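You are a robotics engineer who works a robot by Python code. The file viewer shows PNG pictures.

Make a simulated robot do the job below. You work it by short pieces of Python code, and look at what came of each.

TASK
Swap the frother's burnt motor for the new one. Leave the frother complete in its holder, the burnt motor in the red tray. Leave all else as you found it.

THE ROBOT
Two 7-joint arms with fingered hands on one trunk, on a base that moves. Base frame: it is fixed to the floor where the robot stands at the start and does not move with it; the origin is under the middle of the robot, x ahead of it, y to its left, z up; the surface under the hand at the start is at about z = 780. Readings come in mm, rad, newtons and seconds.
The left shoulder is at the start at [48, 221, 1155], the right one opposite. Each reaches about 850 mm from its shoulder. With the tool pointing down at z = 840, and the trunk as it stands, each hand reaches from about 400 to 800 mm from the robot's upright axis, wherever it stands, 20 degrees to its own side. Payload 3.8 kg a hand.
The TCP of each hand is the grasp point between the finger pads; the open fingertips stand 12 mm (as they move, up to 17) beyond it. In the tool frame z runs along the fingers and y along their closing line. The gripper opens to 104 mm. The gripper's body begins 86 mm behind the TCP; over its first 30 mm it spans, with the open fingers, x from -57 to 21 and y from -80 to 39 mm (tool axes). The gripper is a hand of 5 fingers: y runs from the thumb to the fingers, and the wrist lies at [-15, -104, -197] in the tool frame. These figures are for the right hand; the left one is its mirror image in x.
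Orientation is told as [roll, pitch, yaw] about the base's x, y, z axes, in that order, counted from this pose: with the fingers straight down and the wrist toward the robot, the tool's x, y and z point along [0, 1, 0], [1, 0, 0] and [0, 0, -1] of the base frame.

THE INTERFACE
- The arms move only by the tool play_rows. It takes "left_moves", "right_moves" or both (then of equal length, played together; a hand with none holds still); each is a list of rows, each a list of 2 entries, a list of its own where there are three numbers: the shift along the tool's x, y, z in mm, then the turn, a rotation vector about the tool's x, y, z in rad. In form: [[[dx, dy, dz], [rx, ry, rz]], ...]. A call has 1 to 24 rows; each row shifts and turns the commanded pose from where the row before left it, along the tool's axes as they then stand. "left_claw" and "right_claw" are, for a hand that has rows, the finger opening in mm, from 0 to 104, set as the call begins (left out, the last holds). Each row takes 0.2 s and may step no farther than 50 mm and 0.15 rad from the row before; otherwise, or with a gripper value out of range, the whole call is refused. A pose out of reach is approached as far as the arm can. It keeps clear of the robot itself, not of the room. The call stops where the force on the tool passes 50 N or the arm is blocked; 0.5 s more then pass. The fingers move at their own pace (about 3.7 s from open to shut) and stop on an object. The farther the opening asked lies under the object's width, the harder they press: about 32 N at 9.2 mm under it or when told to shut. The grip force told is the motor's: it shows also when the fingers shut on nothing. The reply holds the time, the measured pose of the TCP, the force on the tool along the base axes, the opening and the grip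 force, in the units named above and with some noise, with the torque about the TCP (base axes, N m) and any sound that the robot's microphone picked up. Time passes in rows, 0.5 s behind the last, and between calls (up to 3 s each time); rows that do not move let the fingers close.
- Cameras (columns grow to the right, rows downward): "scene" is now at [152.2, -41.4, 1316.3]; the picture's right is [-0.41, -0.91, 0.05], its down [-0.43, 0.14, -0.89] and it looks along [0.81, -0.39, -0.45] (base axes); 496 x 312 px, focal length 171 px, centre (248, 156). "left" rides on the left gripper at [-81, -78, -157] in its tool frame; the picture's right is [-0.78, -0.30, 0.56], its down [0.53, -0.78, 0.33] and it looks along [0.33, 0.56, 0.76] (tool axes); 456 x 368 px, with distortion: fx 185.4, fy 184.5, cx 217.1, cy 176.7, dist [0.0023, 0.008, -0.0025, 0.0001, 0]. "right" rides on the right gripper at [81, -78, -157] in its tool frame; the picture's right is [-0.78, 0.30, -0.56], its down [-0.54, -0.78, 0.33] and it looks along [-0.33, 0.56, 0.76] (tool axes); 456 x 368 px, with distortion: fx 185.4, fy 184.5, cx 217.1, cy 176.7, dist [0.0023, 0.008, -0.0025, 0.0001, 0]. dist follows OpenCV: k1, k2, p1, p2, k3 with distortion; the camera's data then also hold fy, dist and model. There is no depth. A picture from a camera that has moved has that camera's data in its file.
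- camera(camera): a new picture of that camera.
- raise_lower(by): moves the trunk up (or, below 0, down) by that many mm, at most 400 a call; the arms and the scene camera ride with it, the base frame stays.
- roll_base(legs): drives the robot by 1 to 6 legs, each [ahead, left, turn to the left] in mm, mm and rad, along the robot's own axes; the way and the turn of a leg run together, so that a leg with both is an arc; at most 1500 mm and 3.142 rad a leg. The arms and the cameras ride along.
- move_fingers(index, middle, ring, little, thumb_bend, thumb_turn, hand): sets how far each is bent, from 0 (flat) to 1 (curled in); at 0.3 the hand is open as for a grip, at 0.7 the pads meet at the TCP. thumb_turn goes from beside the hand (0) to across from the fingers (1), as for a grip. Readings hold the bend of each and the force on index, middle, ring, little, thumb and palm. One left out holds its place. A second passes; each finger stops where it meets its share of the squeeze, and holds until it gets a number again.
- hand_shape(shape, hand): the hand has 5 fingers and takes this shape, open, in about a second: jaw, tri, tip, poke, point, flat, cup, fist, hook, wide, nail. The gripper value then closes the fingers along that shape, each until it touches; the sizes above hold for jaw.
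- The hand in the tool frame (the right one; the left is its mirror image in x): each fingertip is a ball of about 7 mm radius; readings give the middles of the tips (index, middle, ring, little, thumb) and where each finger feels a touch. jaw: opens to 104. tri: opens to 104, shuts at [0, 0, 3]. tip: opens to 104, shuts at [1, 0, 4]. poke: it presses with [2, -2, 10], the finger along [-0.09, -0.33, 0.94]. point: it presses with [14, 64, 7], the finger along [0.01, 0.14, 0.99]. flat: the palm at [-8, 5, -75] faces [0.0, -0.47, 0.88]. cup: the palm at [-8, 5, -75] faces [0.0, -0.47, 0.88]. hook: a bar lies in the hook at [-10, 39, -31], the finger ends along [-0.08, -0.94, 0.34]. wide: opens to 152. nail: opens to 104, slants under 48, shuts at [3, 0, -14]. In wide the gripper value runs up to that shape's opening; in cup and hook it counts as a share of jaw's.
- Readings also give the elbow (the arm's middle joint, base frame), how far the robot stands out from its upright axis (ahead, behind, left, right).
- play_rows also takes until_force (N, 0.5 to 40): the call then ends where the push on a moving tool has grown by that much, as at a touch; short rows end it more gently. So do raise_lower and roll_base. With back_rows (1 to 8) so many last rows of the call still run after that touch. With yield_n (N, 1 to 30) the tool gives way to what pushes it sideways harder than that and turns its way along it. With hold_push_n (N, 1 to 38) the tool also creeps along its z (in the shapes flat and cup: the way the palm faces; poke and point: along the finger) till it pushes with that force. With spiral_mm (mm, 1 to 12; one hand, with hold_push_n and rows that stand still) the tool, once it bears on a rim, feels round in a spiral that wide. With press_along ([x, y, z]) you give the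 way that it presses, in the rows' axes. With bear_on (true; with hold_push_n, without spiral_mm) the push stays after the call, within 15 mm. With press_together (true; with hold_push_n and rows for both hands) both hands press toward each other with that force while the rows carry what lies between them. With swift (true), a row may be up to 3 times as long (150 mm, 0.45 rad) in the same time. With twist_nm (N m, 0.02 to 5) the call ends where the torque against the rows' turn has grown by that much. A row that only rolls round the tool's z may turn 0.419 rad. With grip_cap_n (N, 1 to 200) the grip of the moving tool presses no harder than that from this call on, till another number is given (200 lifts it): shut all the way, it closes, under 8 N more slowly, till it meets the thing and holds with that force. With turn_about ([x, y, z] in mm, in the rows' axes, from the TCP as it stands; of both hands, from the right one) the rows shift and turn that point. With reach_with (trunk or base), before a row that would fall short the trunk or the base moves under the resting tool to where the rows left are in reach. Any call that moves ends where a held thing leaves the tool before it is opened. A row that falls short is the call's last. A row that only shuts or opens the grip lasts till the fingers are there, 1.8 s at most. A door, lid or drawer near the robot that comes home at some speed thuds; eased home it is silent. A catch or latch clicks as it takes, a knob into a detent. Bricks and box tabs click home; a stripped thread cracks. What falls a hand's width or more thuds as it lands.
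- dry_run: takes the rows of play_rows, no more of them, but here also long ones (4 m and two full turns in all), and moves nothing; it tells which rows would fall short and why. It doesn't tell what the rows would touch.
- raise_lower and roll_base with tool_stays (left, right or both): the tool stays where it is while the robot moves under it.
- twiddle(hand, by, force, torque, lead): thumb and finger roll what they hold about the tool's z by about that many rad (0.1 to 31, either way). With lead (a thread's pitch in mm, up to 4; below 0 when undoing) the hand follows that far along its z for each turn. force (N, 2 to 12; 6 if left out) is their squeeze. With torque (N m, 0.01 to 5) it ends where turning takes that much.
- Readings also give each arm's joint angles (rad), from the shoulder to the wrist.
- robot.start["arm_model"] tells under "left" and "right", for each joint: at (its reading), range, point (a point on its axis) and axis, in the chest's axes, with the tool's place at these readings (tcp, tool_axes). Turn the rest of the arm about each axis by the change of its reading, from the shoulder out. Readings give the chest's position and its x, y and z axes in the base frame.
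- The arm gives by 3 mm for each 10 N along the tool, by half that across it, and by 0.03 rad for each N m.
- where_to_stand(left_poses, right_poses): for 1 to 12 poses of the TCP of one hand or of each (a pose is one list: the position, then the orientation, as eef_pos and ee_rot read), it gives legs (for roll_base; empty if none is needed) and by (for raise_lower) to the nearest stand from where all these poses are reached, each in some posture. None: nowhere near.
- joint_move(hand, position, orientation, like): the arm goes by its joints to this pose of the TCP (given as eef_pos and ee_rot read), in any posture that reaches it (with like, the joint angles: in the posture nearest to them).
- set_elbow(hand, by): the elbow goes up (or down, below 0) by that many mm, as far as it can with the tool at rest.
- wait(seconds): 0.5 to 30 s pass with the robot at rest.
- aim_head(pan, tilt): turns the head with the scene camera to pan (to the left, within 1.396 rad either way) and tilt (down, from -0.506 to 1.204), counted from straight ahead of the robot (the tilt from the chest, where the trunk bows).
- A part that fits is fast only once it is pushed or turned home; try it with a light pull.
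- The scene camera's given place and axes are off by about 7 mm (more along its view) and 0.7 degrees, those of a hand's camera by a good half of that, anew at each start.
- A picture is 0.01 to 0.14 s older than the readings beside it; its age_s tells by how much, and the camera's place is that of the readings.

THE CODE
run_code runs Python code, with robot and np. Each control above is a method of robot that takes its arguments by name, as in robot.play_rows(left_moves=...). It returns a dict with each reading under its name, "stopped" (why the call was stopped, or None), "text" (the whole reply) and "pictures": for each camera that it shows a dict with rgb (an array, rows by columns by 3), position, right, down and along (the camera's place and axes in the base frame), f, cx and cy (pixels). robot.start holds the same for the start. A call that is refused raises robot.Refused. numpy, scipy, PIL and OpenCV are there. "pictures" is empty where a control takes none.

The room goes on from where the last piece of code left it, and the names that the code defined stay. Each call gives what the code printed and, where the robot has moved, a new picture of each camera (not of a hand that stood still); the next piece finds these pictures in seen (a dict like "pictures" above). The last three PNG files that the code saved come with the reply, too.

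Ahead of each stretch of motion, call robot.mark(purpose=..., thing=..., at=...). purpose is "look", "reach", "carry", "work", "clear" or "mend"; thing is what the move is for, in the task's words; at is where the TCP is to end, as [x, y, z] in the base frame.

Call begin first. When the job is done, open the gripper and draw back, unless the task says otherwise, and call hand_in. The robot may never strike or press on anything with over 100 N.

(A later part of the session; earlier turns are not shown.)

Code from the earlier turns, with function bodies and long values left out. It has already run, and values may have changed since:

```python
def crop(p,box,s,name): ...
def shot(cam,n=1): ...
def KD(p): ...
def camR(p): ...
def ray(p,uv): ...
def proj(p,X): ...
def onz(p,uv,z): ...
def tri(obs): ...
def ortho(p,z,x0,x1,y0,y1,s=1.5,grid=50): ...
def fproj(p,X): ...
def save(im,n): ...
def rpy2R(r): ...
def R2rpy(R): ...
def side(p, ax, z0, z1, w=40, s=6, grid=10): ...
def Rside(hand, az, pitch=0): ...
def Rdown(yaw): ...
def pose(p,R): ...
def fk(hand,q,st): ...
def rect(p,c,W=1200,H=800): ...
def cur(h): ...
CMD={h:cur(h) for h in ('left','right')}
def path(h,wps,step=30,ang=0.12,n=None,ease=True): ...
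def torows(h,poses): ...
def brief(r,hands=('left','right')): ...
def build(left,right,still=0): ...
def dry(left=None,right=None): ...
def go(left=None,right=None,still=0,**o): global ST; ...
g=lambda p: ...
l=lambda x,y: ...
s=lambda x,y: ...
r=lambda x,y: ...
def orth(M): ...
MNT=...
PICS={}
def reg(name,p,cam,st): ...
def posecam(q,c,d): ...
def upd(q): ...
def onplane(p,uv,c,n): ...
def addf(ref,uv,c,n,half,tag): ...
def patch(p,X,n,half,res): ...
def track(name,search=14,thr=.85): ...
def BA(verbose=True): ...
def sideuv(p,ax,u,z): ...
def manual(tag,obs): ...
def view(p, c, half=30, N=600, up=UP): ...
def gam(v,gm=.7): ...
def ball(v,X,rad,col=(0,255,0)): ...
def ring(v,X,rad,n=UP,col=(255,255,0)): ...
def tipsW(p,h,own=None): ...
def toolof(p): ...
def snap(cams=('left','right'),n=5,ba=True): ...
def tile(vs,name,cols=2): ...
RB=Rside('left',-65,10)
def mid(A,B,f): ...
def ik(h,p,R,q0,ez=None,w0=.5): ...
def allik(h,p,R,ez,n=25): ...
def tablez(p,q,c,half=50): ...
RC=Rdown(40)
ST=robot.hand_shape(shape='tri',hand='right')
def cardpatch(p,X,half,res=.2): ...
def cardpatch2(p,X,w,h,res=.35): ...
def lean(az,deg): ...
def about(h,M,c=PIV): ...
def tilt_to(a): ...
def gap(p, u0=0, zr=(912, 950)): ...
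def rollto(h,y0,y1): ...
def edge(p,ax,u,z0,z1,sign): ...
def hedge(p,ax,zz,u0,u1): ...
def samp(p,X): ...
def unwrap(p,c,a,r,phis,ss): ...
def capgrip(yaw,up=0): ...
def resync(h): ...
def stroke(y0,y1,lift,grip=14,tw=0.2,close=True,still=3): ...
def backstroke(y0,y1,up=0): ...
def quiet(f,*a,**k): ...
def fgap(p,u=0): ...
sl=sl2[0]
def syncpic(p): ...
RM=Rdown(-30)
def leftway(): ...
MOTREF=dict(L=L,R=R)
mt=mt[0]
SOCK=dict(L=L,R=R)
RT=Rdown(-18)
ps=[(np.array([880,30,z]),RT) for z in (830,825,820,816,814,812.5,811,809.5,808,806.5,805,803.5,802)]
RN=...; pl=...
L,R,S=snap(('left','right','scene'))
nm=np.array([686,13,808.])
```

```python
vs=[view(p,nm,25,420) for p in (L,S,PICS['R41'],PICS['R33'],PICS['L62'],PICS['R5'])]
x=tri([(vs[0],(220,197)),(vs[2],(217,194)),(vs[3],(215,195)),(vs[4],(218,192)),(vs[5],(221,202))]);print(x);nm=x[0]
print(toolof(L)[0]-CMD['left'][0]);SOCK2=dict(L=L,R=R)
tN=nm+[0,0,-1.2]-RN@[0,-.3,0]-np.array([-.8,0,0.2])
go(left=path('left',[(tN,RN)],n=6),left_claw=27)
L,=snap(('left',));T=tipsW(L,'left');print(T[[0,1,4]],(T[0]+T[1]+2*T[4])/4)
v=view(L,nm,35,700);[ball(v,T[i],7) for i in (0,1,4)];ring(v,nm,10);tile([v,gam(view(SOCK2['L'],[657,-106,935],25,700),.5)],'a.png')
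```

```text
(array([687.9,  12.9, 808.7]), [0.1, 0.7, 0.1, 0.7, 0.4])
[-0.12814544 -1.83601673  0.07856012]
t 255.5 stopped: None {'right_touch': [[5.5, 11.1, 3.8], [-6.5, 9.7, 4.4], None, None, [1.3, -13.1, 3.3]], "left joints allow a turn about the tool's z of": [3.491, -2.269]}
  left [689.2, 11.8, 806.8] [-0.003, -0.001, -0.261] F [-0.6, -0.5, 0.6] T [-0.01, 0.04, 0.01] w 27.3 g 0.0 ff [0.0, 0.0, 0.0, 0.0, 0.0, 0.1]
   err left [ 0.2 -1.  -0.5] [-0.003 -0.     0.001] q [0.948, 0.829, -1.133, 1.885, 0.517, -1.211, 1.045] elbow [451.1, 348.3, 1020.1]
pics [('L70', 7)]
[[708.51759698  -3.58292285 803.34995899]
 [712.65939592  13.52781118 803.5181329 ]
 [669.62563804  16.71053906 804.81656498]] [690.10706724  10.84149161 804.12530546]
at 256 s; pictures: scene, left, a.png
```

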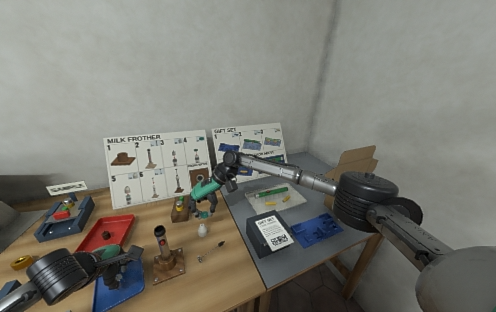

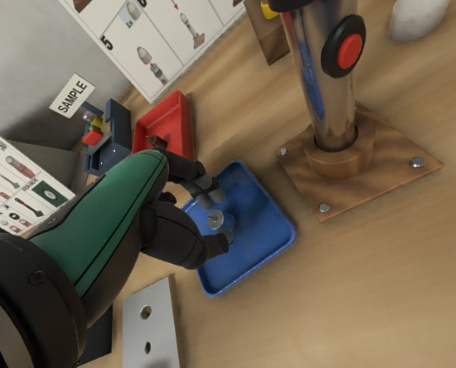

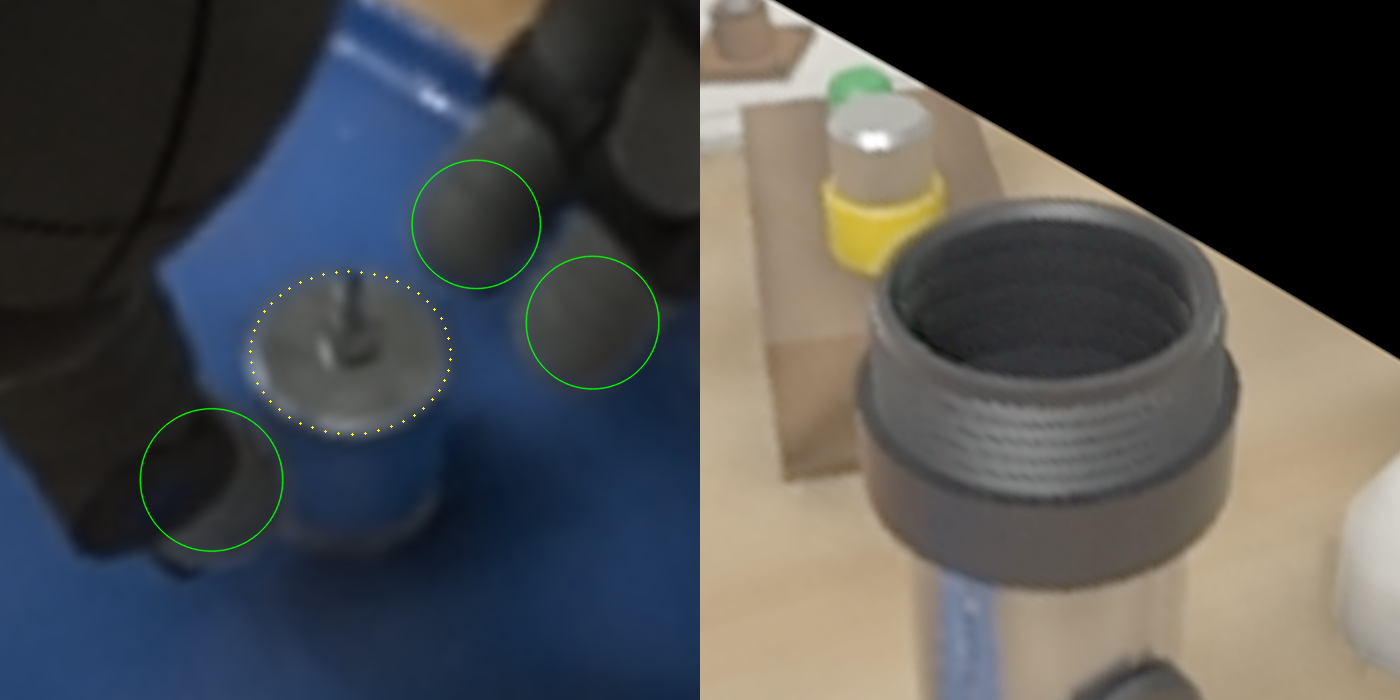

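```python
v=view(SOCK2['L'],[657,-106,935],25,700)
sk=tri([(v,(347,290)),(SOCK['R'],sideuv(SOCK['R'],mt,-.7,940))]);print(sk);sk=sk[0]
tN=tN+[-1.6,1.7,-.3]
go(left=path('left',[(tN,RN)],n=1),still=7,left_claw=0,grip_cap_n=10);print(ST['left_fingertips'])
resync('left');l0=CMD['left'][0];off=RN.T@(nm-l0);print(off)
robot.mark(purpose='carry',thing="new motor",at=[float(sk[0]),float(sk[1]),952])
tI=np.array([sk[0],sk[1],972])-RM@[off[0],off[1],0]-[-1,.5,0]
go(left=path('left',[(l0+[0,0,45],RN),([675,-22,945],mid(RN,RM,.4)),(tI+[4,18,14],mid(RN,RM,.95)),(tI,RM)],step=20))
L,R=snap()
save(gam(dict(rgb=np.hstack([side(p,sk,910,990,30,10,5) for p in (L,R)])),.6)['rgb'],'c.png')
```

```text
(array([ 657.7, -106.2,  939.9]), [0.2, 0.2])
t 257.6 stopped: None {'left_mean force': [0.16, -0.12, 0.15], 'left_touch': [[-4.7, 8.1, 4.2], [6.3, 9.1, 4.0], None, None, [0.1, -9.5, 3.7]], 'right_mean force': [-0.03, 0.13, 0.1], 'right_touch': [[5.7, 10.8, 4.3], [-6.8, 10.2, 4.1], None, None, [1.5, -13.2, 3.1]], "left joints allow a turn about the tool's z of": [3.491, -2.269]}
  left [685.5, 13.7, 806.9] [-0.001, -0.001, -0.261] F [0.5, 0.7, -0.2] T [-0.04, 0.01, 0.03] w 11.4 g 9.9 ff [5.1, 5.4, 0.0, 0.0, 8.9, 0.1]
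   err left [-1.9 -0.8 -0.1] [-0.001 -0.001  0.001] q [0.942, 0.838, -1.133, 1.897, 0.513, -1.21, 1.051] elbow [449.2, 351.4, 1016.2]
[[-9.4, 11.5, 3.5], [8.8, 13.2, 3.9], [25.2, -5.8, -64.4], [36.9, -6.3, -68.7], [0.0, -14.6, 2.9]]
[-0.47006644  1.7582095  -1.41445484]
t 261.1 stopped: None {'left_touch': [[-5.1, 8.8, 3.1], [5.8, 8.6, 2.6], None, None, [0.0, -9.9, 2.1]], 'right_touch': [[5.6, 11.1, 4.1], [-5.6, 10.3, 4.2], None, None, [1.1, -13.4, 2.9]], "left joints allow a turn about the tool's z of": [2.443, -2.618]}
  left [658.8, -106.7, 972.7] [0.001, 0.0, -0.522] F [0.7, 0.0, -1.4] T [0.02, -0.02, -0.01] w 13.5 g 9.8 ff [5.0, 5.8, 0.1, 0.0, 9.0, 0.0]
   err left [ 1.4 -1.3  0.7] [ 0.001 -0.     0.002] q [1.29, 0.546, -1.075, 1.874, 0.796, -1.51, 0.853] elbow [508.5, 262.9, 1064.6]
pics [('L71', 22), ('R71', 13)]
at 261 s; pictures: scene, left, c.png
```

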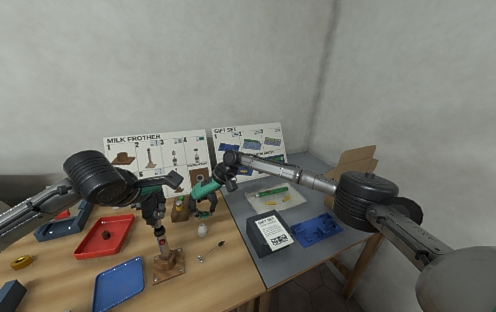

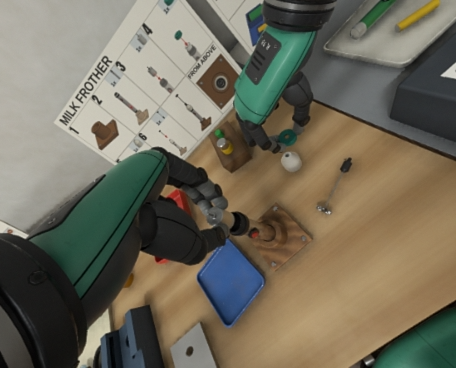

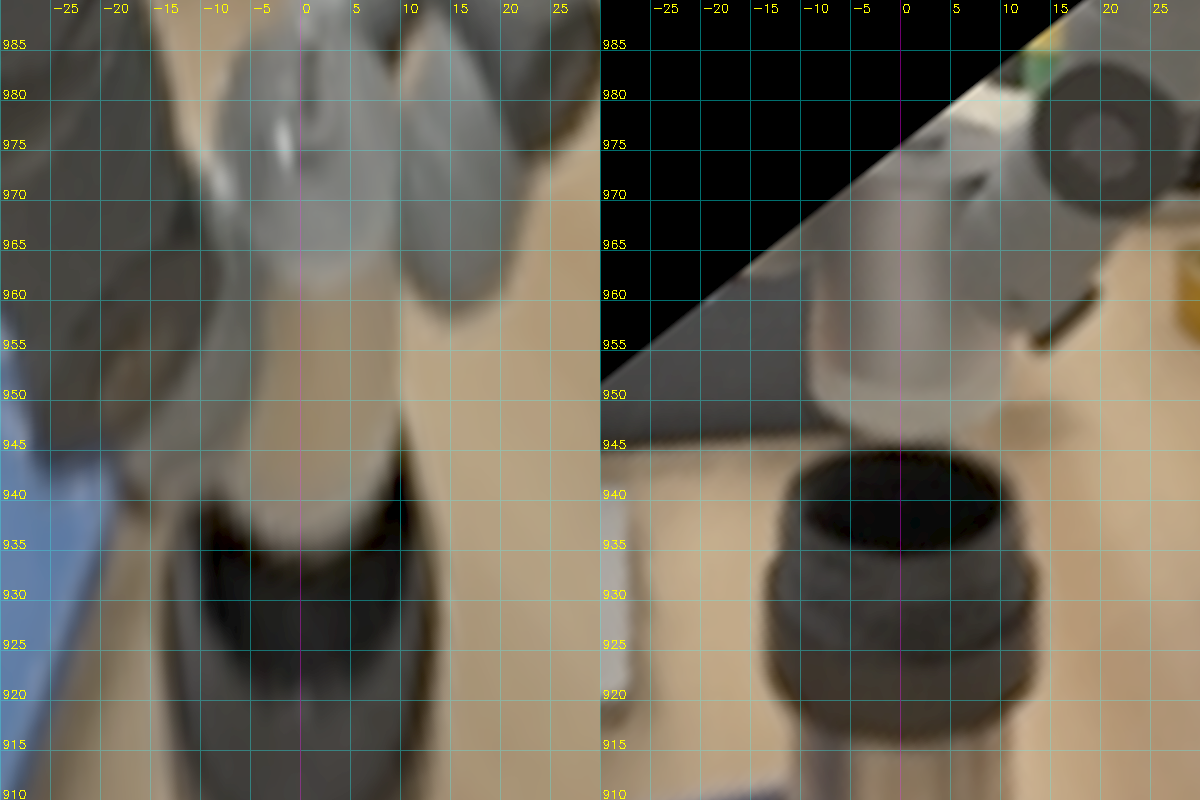

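```python
tp=tri([(L,sideuv(L,sk,1.2,975.5)),(R,sideuv(R,sk,2.0,975.0))]);bt=tri([(L,sideuv(L,sk,.3,949.5)),(R,sideuv(R,sk,.9,949.7))]);print(tp,bt)
l0=CMD['left'][0]+np.r_[(sk-bt[0])[:2],0]
ps=[(l0+[0,0,-z],RM) for z in (3,6,8,10,12,14,16,18,20,21.5,23,24,25,26)]
go(left=ps,until_force=4)
L,R=snap()
save(gam(dict(rgb=np.hstack([side(p,sk,910,990,22,10,5) for p in (L,R,MOTREF['R2'])])),.6)['rgb'],'c.png')
```

```text
(array([ 659.1, -107.2,  974.9]), [0.4, 0.4]) (array([ 658.2, -106.5,  949.5]), [0.4, 0.4])
t 264.1 stopped: stopped in row 13 (left hand): the force on the tool changed by as much as was asked; the commanded pose now lies on the row's line, as far along as the tool got {'left_touch': [[-4.6, 7.7, 4.1], [6.2, 8.8, 6.0], None, None, [0.1, -10.5, 2.7]], 'right_touch': [[5.6, 8.8, 4.3], [-5.1, 10.1, 4.0], None, None, [0.8, -13.8, 3.2]], "left joints allow a turn about the tool's z of": [2.618, -2.618], 'stopped in row 13 (left hand)': "the force on the tool changed by as much as was asked; the commanded pose now lies on the row's line, as far along as the tool got"}
  left [657.3, -106.0, 950.8] [0.001, -0.002, -0.522] F [-0.3, 0.1, 2.3] T [-0.01, -0.03, -0.03] w 13.2 g 9.8 ff [5.0, 6.6, 0.0, 0.0, 8.7, 0.1]
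   err left [ 0.4 -0.9  4.8] [-0.    -0.002  0.002] q [1.25, 0.557, -1.094, 1.881, 0.756, -1.473, 0.864] elbow [505.7, 266.8, 1054.9]
pics [('L72', 22), ('R72', 13)]
at 264 s; pictures: scene, left, c.png
```

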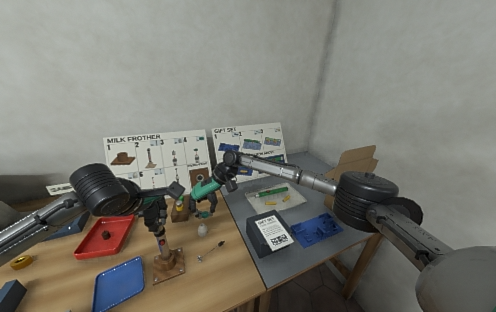

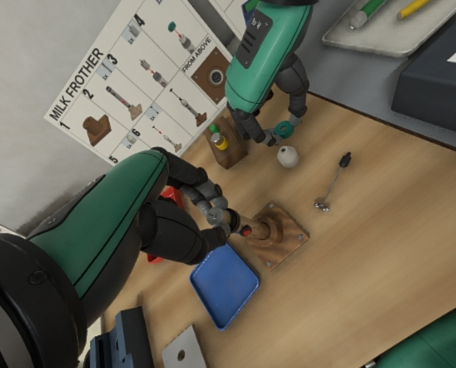

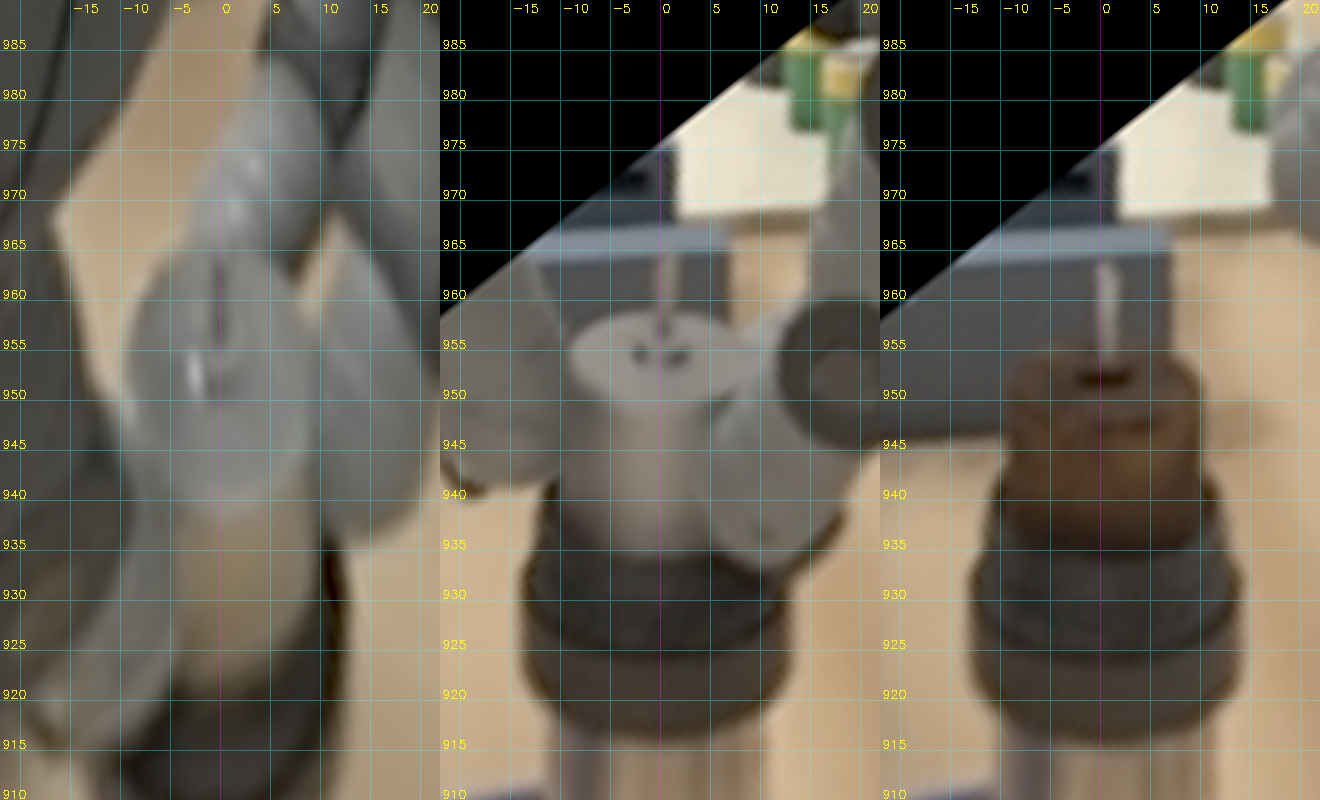

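```python
robot.mark(purpose='clear',thing="new motor",at=[657,-106,985])
go(left=[],still=1,left_claw=40);resync('left')
L,R=snap()
save(gam(dict(rgb=np.hstack([side(p,sk,910,990,22,10,5) for p in (L,R,MOTREF['R2'])])),.6)['rgb'],'c.png')
```

```text
t 265.8 stopped: None {'left_mean force': [0.08, -0.07, 1.04], 'right_mean force': [-0.03, 0.02, 0.07], 'right_touch': [[7.7, 10.1, 3.3], [-6.5, 10.7, 3.6], None, None, [0.7, -12.6, 3.6]], "left joints allow a turn about the tool's z of": [2.618, -2.618]}
  left [656.9, -105.7, 950.4] [0.001, -0.002, -0.522] F [-0.2, -0.6, -0.3] T [0.0, -0.02, 0.03] w 39.6 g 0.0 ff [0.0, 0.1, 0.0, 0.0, 0.1, 0.0]
   err left [-0.4  0.3 -0.4] [0. 0. 0.] q [1.248, 0.557, -1.094, 1.881, 0.756, -1.473, 0.864] elbow [503.1, 267.2, 1053.4]
pics [('L73', 22), ('R73', 13)]
at 266 s; pictures: scene, left, c.png
```

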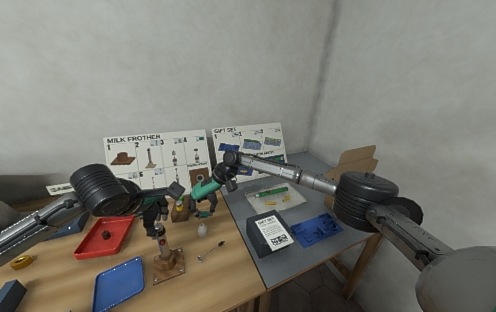

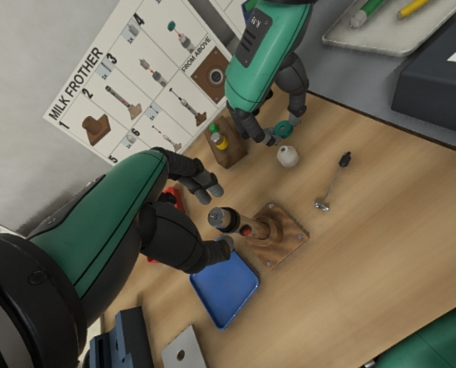

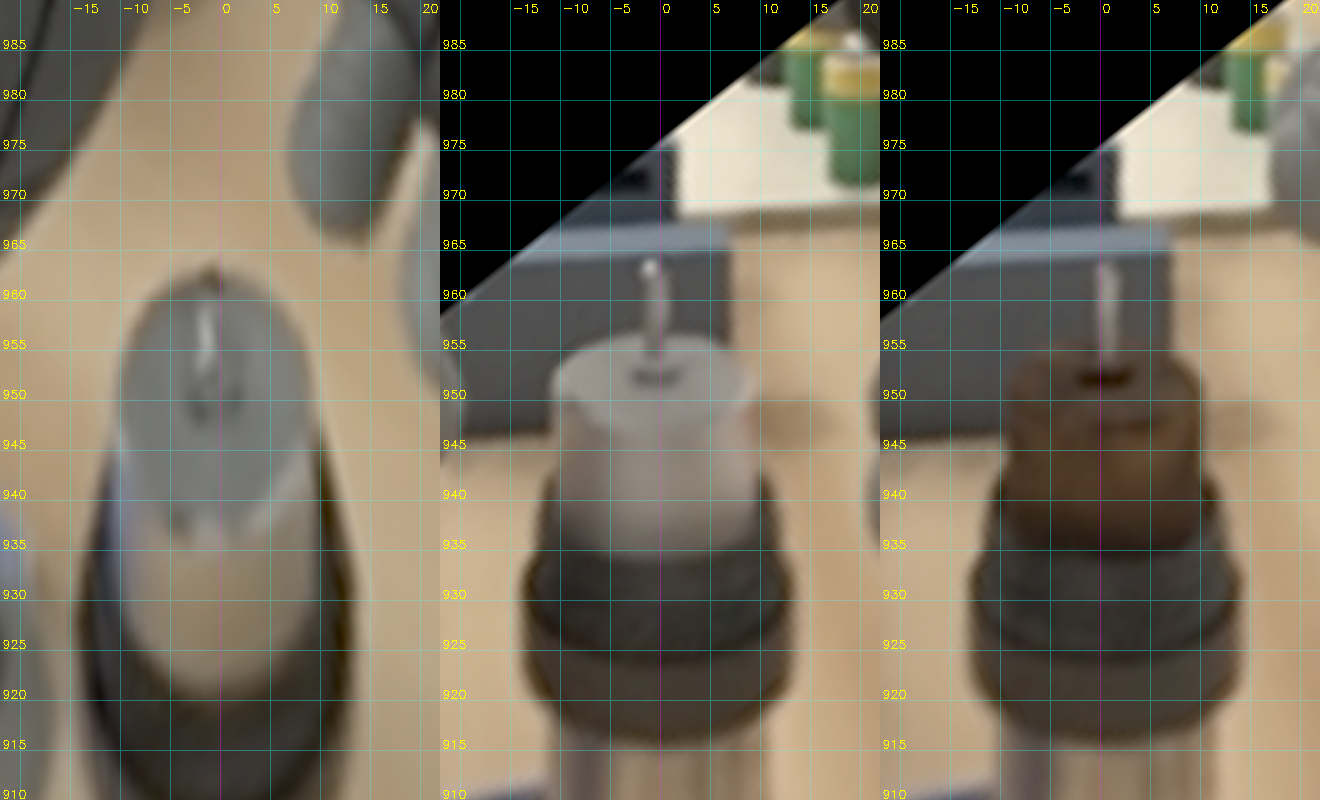

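```python
l0=CMD['left'][0];tB7=np.array([657,-106,867.5])-RB@[0,0,3.3]
pl=path('left',[(l0+[0,0,30],RM),([648,-85,988],mid(RB,RM,.9)),([633,-52,950],mid(RB,RM,.55)),(tB7-42*RB[:,2]+[0,0,5],mid(RB,RM,.06)),(tB7,RB)],step=18,ang=.125)
pr=[CMD['right']]*9+path('right',[([683,-215,960],Rdown(48)),([668,-160,985],RC)],step=16)
print(len(pl),len(pr));dry(left=pl,right=pr)
robot.mark(purpose='reach',thing="frother's handle",at=[float(v) for v in tB7])
go(left=pl,right=pr)
L,R=snap();T=tipsW(L,'left');print(T[[0,1,4]],(T[0]+T[1]+2*T[4])/4)
save(np.hstack([side(p,sk,810,1000,45,6) for p in (L,R)]),'c.png')
```

```text
20 21
every row is in reach
left fingertips at the last pose, as now bent (base frame): [[683.0, -97.0, 877.0], [681.0, -94.0, 859.0], [624.0, -52.0, 853.0], [620.0, -46.0, 844.0], [632.0, -118.0, 868.0]]
right fingertips at the last pose, as now bent (base frame): [[673.0, -146.0, 981.0], [685.0, -159.0, 981.0], [681.0, -183.0, 1051.0], [687.0, -194.0, 1055.0], [655.0, -173.0, 982.0]]
t 270.5 stopped: None {'right_touch': [[6.3, 10.8, 4.3], [-5.8, 10.2, 5.3], None, None, [1.5, -12.9, 2.6]], "left joints allow a turn about the tool's z of": [0.175, -2.618], "right joints allow a turn about the tool's z of": [2.967, -1.571]}
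  left [655.9, -104.0, 868.4] [-1.395, -0.003, 0.439] F [1.7, 0.2, -0.2] T [0.01, -0.03, 0.01] w 39.5 g 0.0 ff [0.0, 0.0, 0.0, 0.1, 0.0, 0.1]
  right [667.4, -162.8, 984.8] [-0.009, -0.005, 0.705] F [0.4, 1.3, 0.4] T [0.0, 0.01, 0.03] w 14.7 g 12.6 ff [7.7, 4.8, 0.1, 0.0, 11.3, 0.1]
   err left [ 0.3 -0.9  0.3] [ 0.002 -0.002  0.003] q [0.04, 0.311, -0.529, 1.95, -0.735, -0.466, 2.417] elbow [257.7, 274.9, 872.3]
   err right [-0.6 -2.8 -0.2] [-0.004 -0.01   0.007] q [1.682, 0.632, -1.475, 1.614, 1.539, -1.005, 0.019] elbow [329.1, -434.3, 1154.5]
pics [('L74', 19), ('R74', 13)]
[[ 682.88474889  -98.85565882  878.04574076]
 [ 682.0607452   -94.8126781   860.07394828]
 [ 631.79856104 -119.1321907   868.36877502]] [ 657.13565404 -107.98317958  868.71430977]
at 271 s; pictures: scene, right, left, c.png
```

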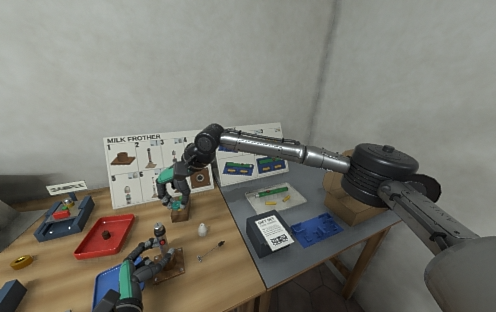

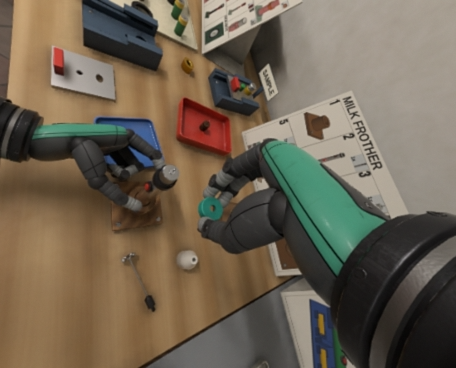

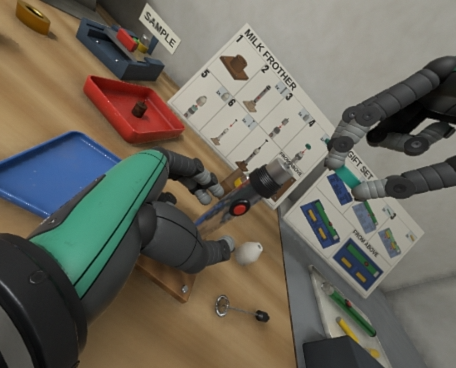

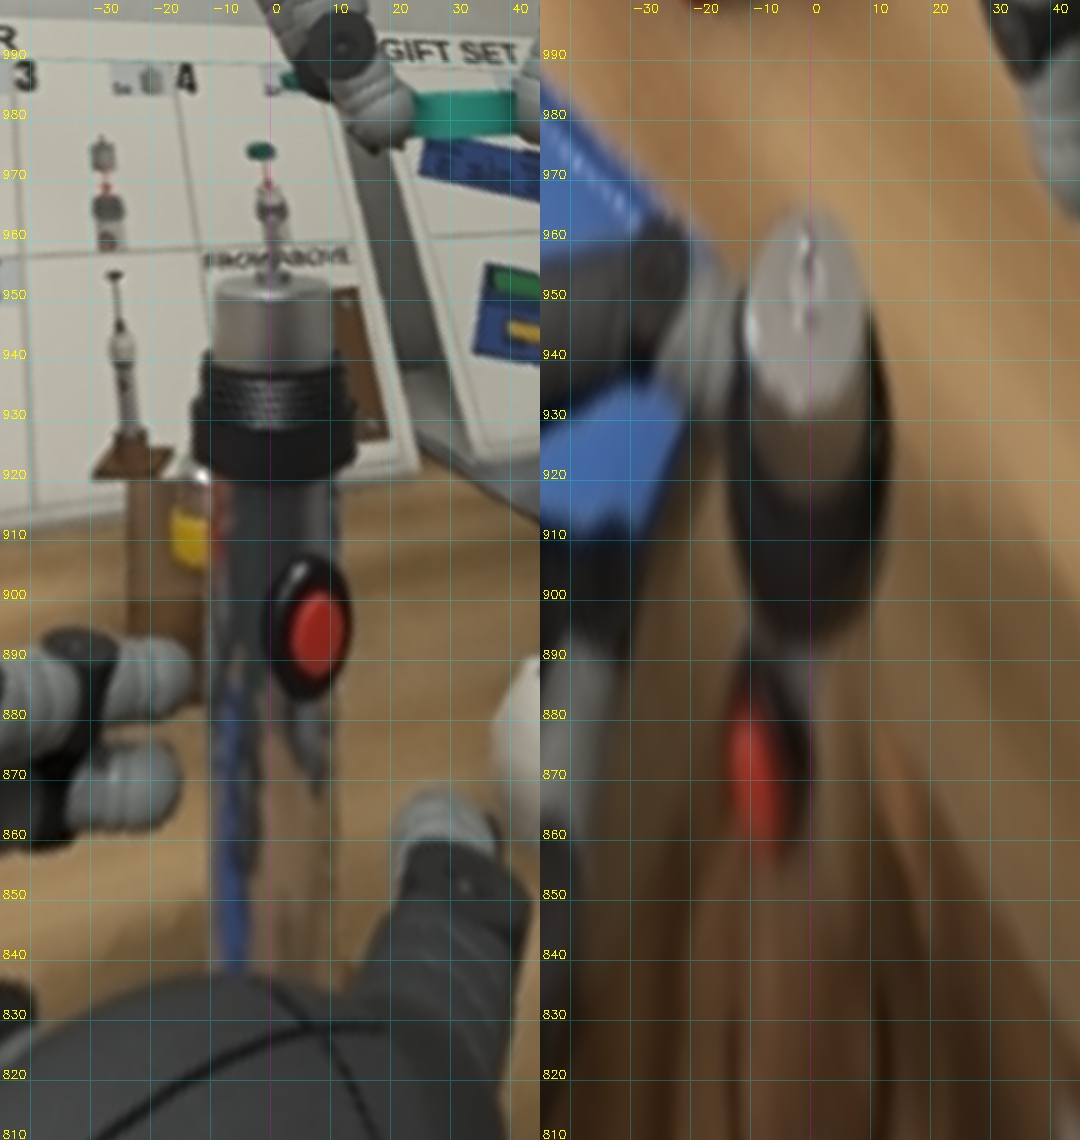

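```python
go(left=path('left',[(tB7+[0.2,1.5,0],RB)],n=1),still=7,left_claw=0,grip_cap_n=28);print(ST['left_fingertips']);resync('left')
robot.mark(purpose='carry',thing="green ring on the motor",at=[657,-106,954.5])
print(syncpic(R))
go(right=path('right',[([659,-118,983],RC),([657.5,-106,976],RC)],step=11))
L,R=snap()
save(gam(dict(rgb=np.hstack([side(p,sk,925,995,30,10,5) for p in (L,R)])),.8)['rgb'],'c.png')
```

```text
t 273.5 stopped: None {'left_mean force': [-0.02, 0.08, 0.27], 'left_touch': [[-13.6, 7.6, 4.2], [7.6, 9.3, 3.9], None, None, [-1.2, -13.5, 3.5]], 'right_mean force': [-0.15, 0.03, 0.13], 'right_touch': [[7.2, 10.9, 4.0], [-6.1, 9.9, 3.7], None, None, [0.7, -13.1, 2.6]], "left joints allow a turn about the tool's z of": [0.175, -2.618]}
  left [655.1, -102.6, 867.6] [-1.395, -0.001, 0.439] F [-0.6, 0.9, 0.4] T [-0.01, 0.14, 0.02] w 12.0 g 28.1 ff [16.6, 11.6, 0.0, 0.1, 28.6, 0.1]
   err left [-0.7 -1.  -0.5] [ 0.002 -0.     0.003] q [0.037, 0.316, -0.525, 1.951, -0.73, -0.464, 2.417] elbow [257.9, 277.0, 874.3]
[[-13.9, 12.3, 4.2], [7.8, 12.5, 3.0], [25.4, -4.3, -65.0], [37.2, -6.6, -69.8], [0.0, -18.2, 2.2]]
[ 667.34334182 -162.30979397  984.09323257]
t 275.2 stopped: None {'left_touch': [[-1.3, 10.5, 3.7], [7.8, 10.1, 4.3], None, None, [0.5, -12.6, 1.6]], 'right_touch': [[6.8, 11.0, 3.9], [-6.0, 10.3, 4.2], None, None, [1.0, -12.7, 3.1]], "right joints allow a turn about the tool's z of": [2.793, -1.571]}
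  right [658.1, -105.0, 977.0] [0.003, -0.002, 0.696] F [0.3, 0.1, -0.3] T [-0.02, -0.01, -0.01] w 14.6 g 11.7 ff [7.4, 5.0, 0.1, 0.0, 11.4, 0.0]
   err right [0.6 1.  1. ] [ 0.004  0.    -0.002] q [1.693, 0.532, -1.515, 1.649, 1.452, -0.984, 0.194] elbow [350.5, -414.7, 1155.9]
pics [('L75', 15), ('R75', 14)]
at 275 s; pictures: scene, right, left, c.png
```

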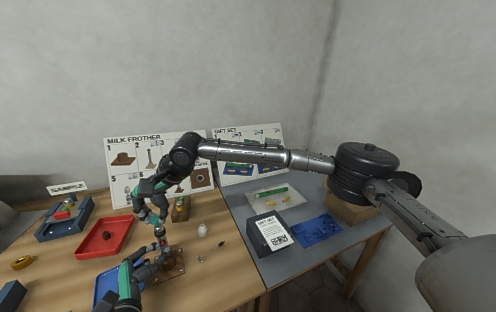

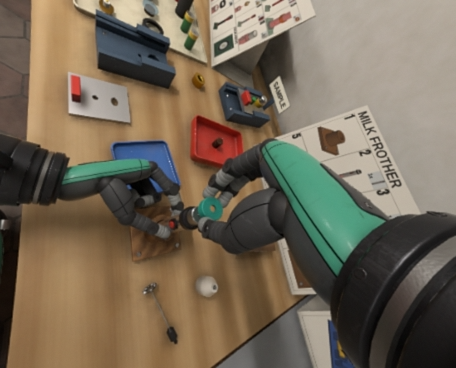

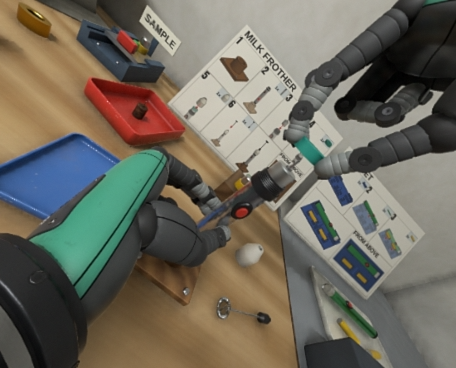

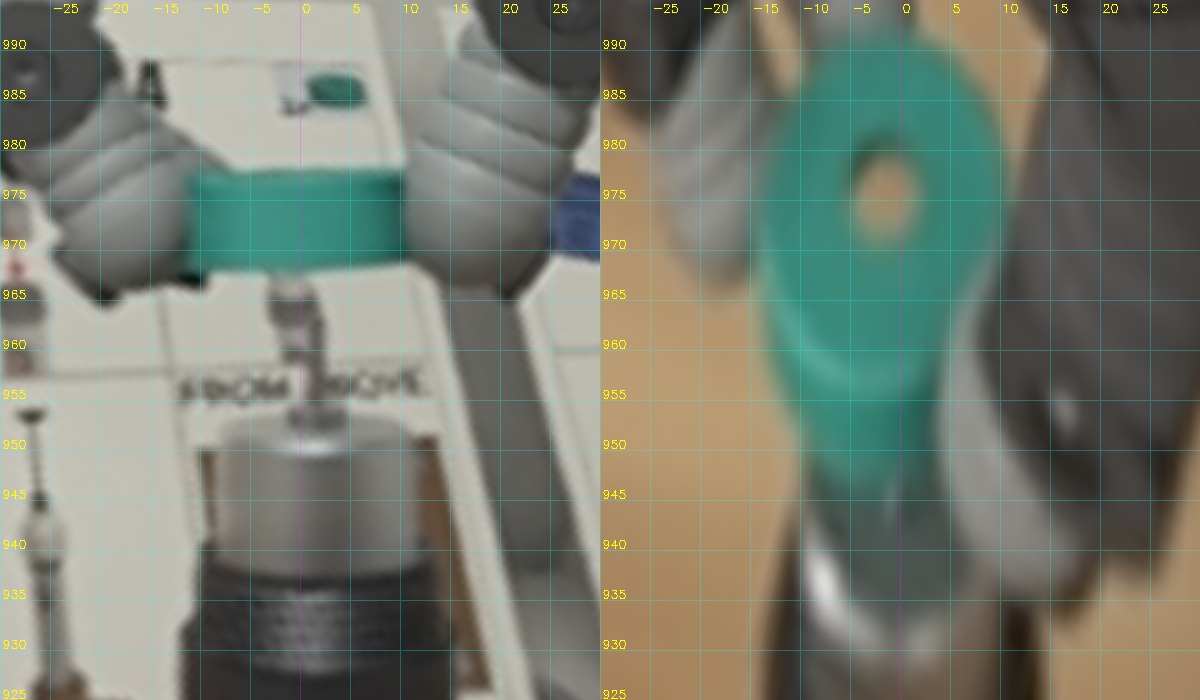

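```python
mt2=tri([(L,sideuv(L,sk,1.7,951.8)),(R,sideuv(R,sk,0.2,946.3))]);rg2=tri([(L,sideuv(L,sk,-.5,977.7)),(R,sideuv(R,sk,-1.8,976))]);print(mt2,rg2)
dxy=np.r_[(mt2[0]-rg2[0])[:2],0];RC4=lean(235,1.8)@RC
go(right=path('right',[(CMD['right'][0]+dxy+[0,0,-4],RC4),(CMD['right'][0]+dxy+[0,0,-13],RC4)],n=4,ease=False))
L,R=snap();ax=mt2[0]
save(gam(dict(rgb=np.hstack([side(p,ax,915,985,30,10,5) for p in (L,R)])),.8)['rgb'],'c.png')
```

```text
(array([ 654.3, -106. ,  952.2]), [0.2, 0.2]) (array([ 656.5, -104.4,  977.8]), [0.2, 0.2])
t 276.3 stopped: None {'left_touch': [[-10.6, 8.3, 3.5], [9.5, 8.7, 3.6], None, None, [1.2, -12.4, 3.2]], 'right_touch': [[6.7, 11.6, 4.6], [-6.0, 9.7, 4.6], None, None, [1.1, -13.2, 3.0]], "right joints allow a turn about the tool's z of": [2.967, -1.745]}
  right [655.8, -106.0, 964.8] [0.005, -0.028, 0.698] F [1.4, 0.7, 2.1] T [-0.04, 0.01, 0.0] w 14.7 g 11.9 ff [7.5, 5.5, 0.1, 0.0, 11.5, 0.0]
   err right [0.5 1.6 1.8] [-0.004 -0.    -0.   ] q [1.662, 0.557, -1.518, 1.677, 1.421, -0.941, 0.201] elbow [345.1, -419.1, 1148.0]
pics [('L76', 13), ('R76', 14)]
at 276 s; pictures: scene, right, c.png
```

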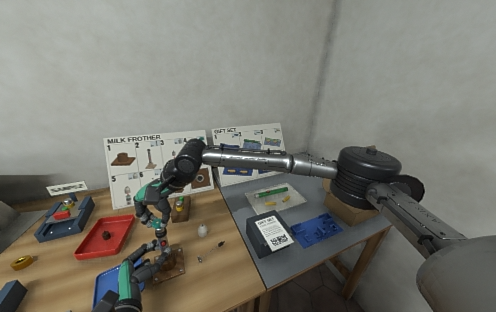

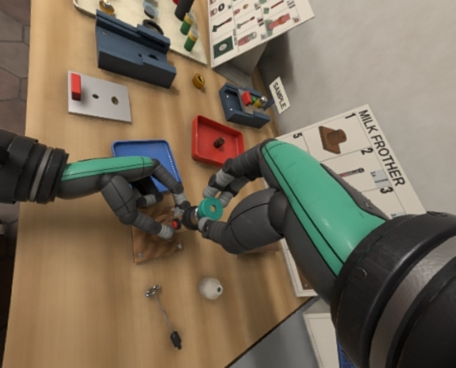

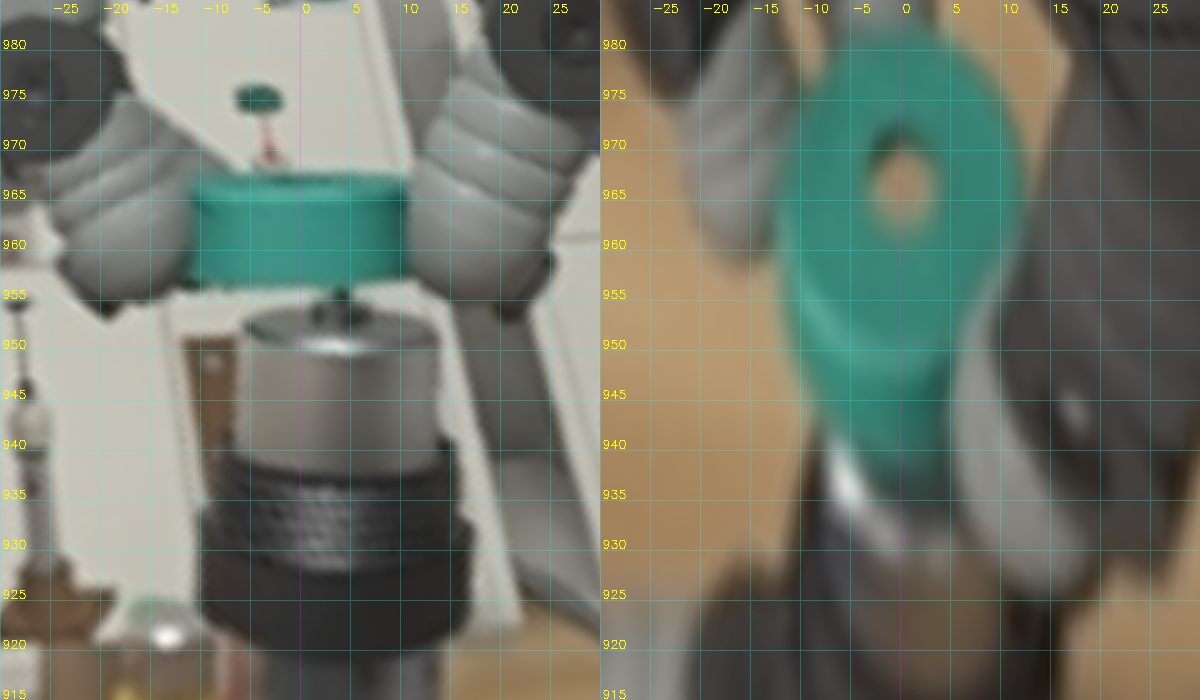

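```python
print(ST['left_fingertips'],ST['left_eef_pos'],ST['left_contact_force'])
robot.mark(purpose='mend',thing="green ring on the motor",at=[float(v) for v in CMD['right'][0]+[0,0,4]])
go(right=path('right',[(CMD['right'][0]+[0,0,4],None)],n=2),left=path('left',[(CMD['left'][0]+[1.2,.6,0],None)],n=2),still=3,grip_cap_n=13)
print(ST['left_fingertips'])
L,R=snap()
save(gam(dict(rgb=np.hstack([side(p,ax,845,985,35,8,5) for p in (L,R)])),.8)['rgb'],'c.png')
```

```text
[[-11.2, 12.9, 4.8], [9.2, 14.1, 3.6], [25.7, -4.3, -66.4], [37.2, -5.5, -70.9], [1.2, -17.7, 2.8]] [655.1, -103.3, 868.5] [-0.6, 0.5, 4.6]
t 277.7 stopped: None {'left_mean force': [-0.11, 0.45, 2.88], 'left_touch': [[-10.1, 8.5, 4.3], [9.6, 9.9, 4.9], None, None, [1.2, -13.9, 2.6]], 'right_mean force': [-0.11, -0.05, 0.17], 'right_touch': [[6.8, 10.8, 4.2], [-4.8, 9.7, 2.5], None, None, [0.7, -13.1, 3.3]], "left joints allow a turn about the tool's z of": [0.175, -2.618], "right joints allow a turn about the tool's z of": [2.967, -1.745]}
  left [656.4, -101.7, 868.8] [-1.398, -0.001, 0.438] F [0.1, 1.0, 2.3] T [0.01, 0.0, 0.01] w 15.7 g 12.8 ff [7.2, 6.3, 0.0, 0.0, 12.8, 0.1]
  right [656.0, -105.2, 968.3] [0.004, -0.029, 0.697] F [-0.8, -0.1, -0.6] T [-0.04, 0.01, 0.01] w 16.1 g 13.3 ff [8.7, 5.8, 0.0, 0.0, 12.4, 0.0]
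   err left [-1.3  0.4  1.2] [-0.002 -0.001 -0.002] q [0.04, 0.318, -0.522, 1.946, -0.723, -0.461, 2.417] elbow [254.5, 276.2, 873.5]
   err right [0.7 2.4 1.3] [-0.004 -0.002 -0.001] q [1.665, 0.557, -1.515, 1.677, 1.426, -0.948, 0.201] elbow [345.0, -418.7, 1149.5]
[[-9.8, 13.0, 3.9], [9.6, 13.9, 4.0], [25.7, -4.3, -66.4], [37.2, -5.5, -70.9], [1.3, -18.0, 2.5]]
pics [('L77', 15), ('R77', 14)]
at 278 s; pictures: scene, left, c.png
```

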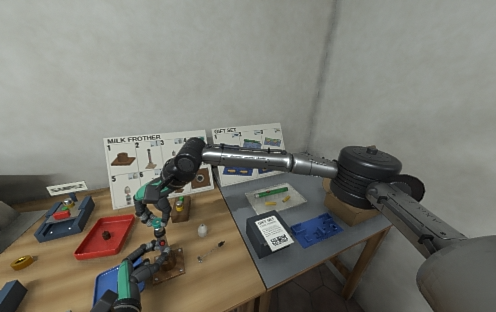

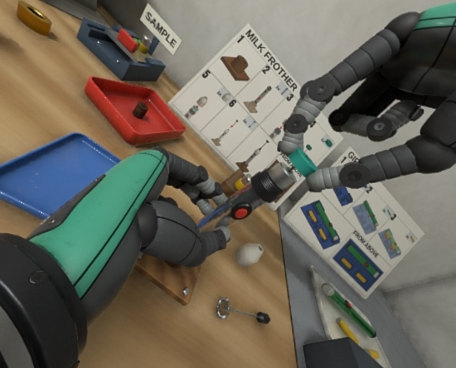

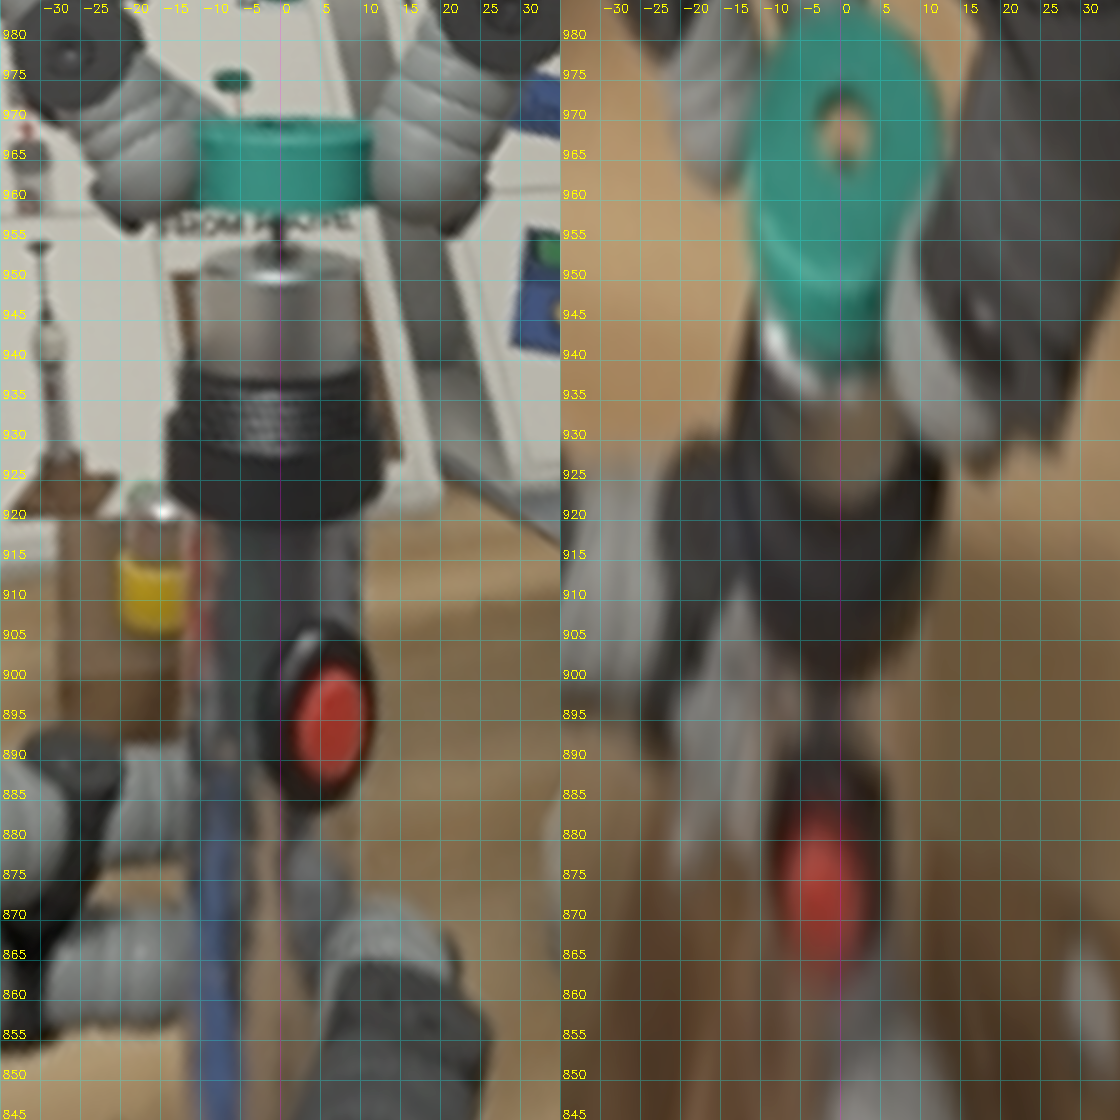

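```python
robot.mark(purpose='carry',thing="green ring on the motor",at=[656,-105,954])
r0=CMD['right'][0]+[.4,.5,0]
go(right=[(r0+[0,0,-z],RC4) for z in np.arange(1.5,18.1,1.5)],until_force=3)
L,R=snap()
save(gam(dict(rgb=np.hstack([side(p,a,915,985,23,10,5) for p,a in ((L,ax),(R,ax),(PICS['L59'],sl))])),.8)['rgb'],'c.png')
```

```text
t 280.6 stopped: stopped in row 12 (right hand): the force on the tool changed by as much as was asked; the commanded pose now lies on the row's line, as far along as the tool got {'left_touch': [[-9.4, 8.6, 4.2], [8.9, 9.2, 4.8], None, None, [1.4, -12.4, 3.3]], 'right_touch': [[6.6, 9.8, 3.9], [-5.7, 10.2, 4.4], None, None, [0.9, -12.0, 3.1]], "right joints allow a turn about the tool's z of": [2.967, -1.745], 'stopped in row 12 (right hand)': "the force on the tool changed by as much as was asked; the commanded pose now lies on the row's line, as far along as the tool got"}
  right [656.9, -106.5, 953.7] [0.004, -0.029, 0.697] F [0.1, 0.7, 1.9] T [0.03, 0.02, -0.04] w 16.0 g 12.9 ff [9.5, 5.7, 0.1, 0.0, 12.6, 0.1]
   err right [1.2 0.6 4.7] [-0.004 -0.002 -0.001] q [1.641, 0.557, -1.524, 1.676, 1.401, -0.927, 0.202] elbow [344.6, -419.3, 1142.0]
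pics [('L78', 13), ('R78', 13)]
at 281 s; pictures: scene, right, c.png
```

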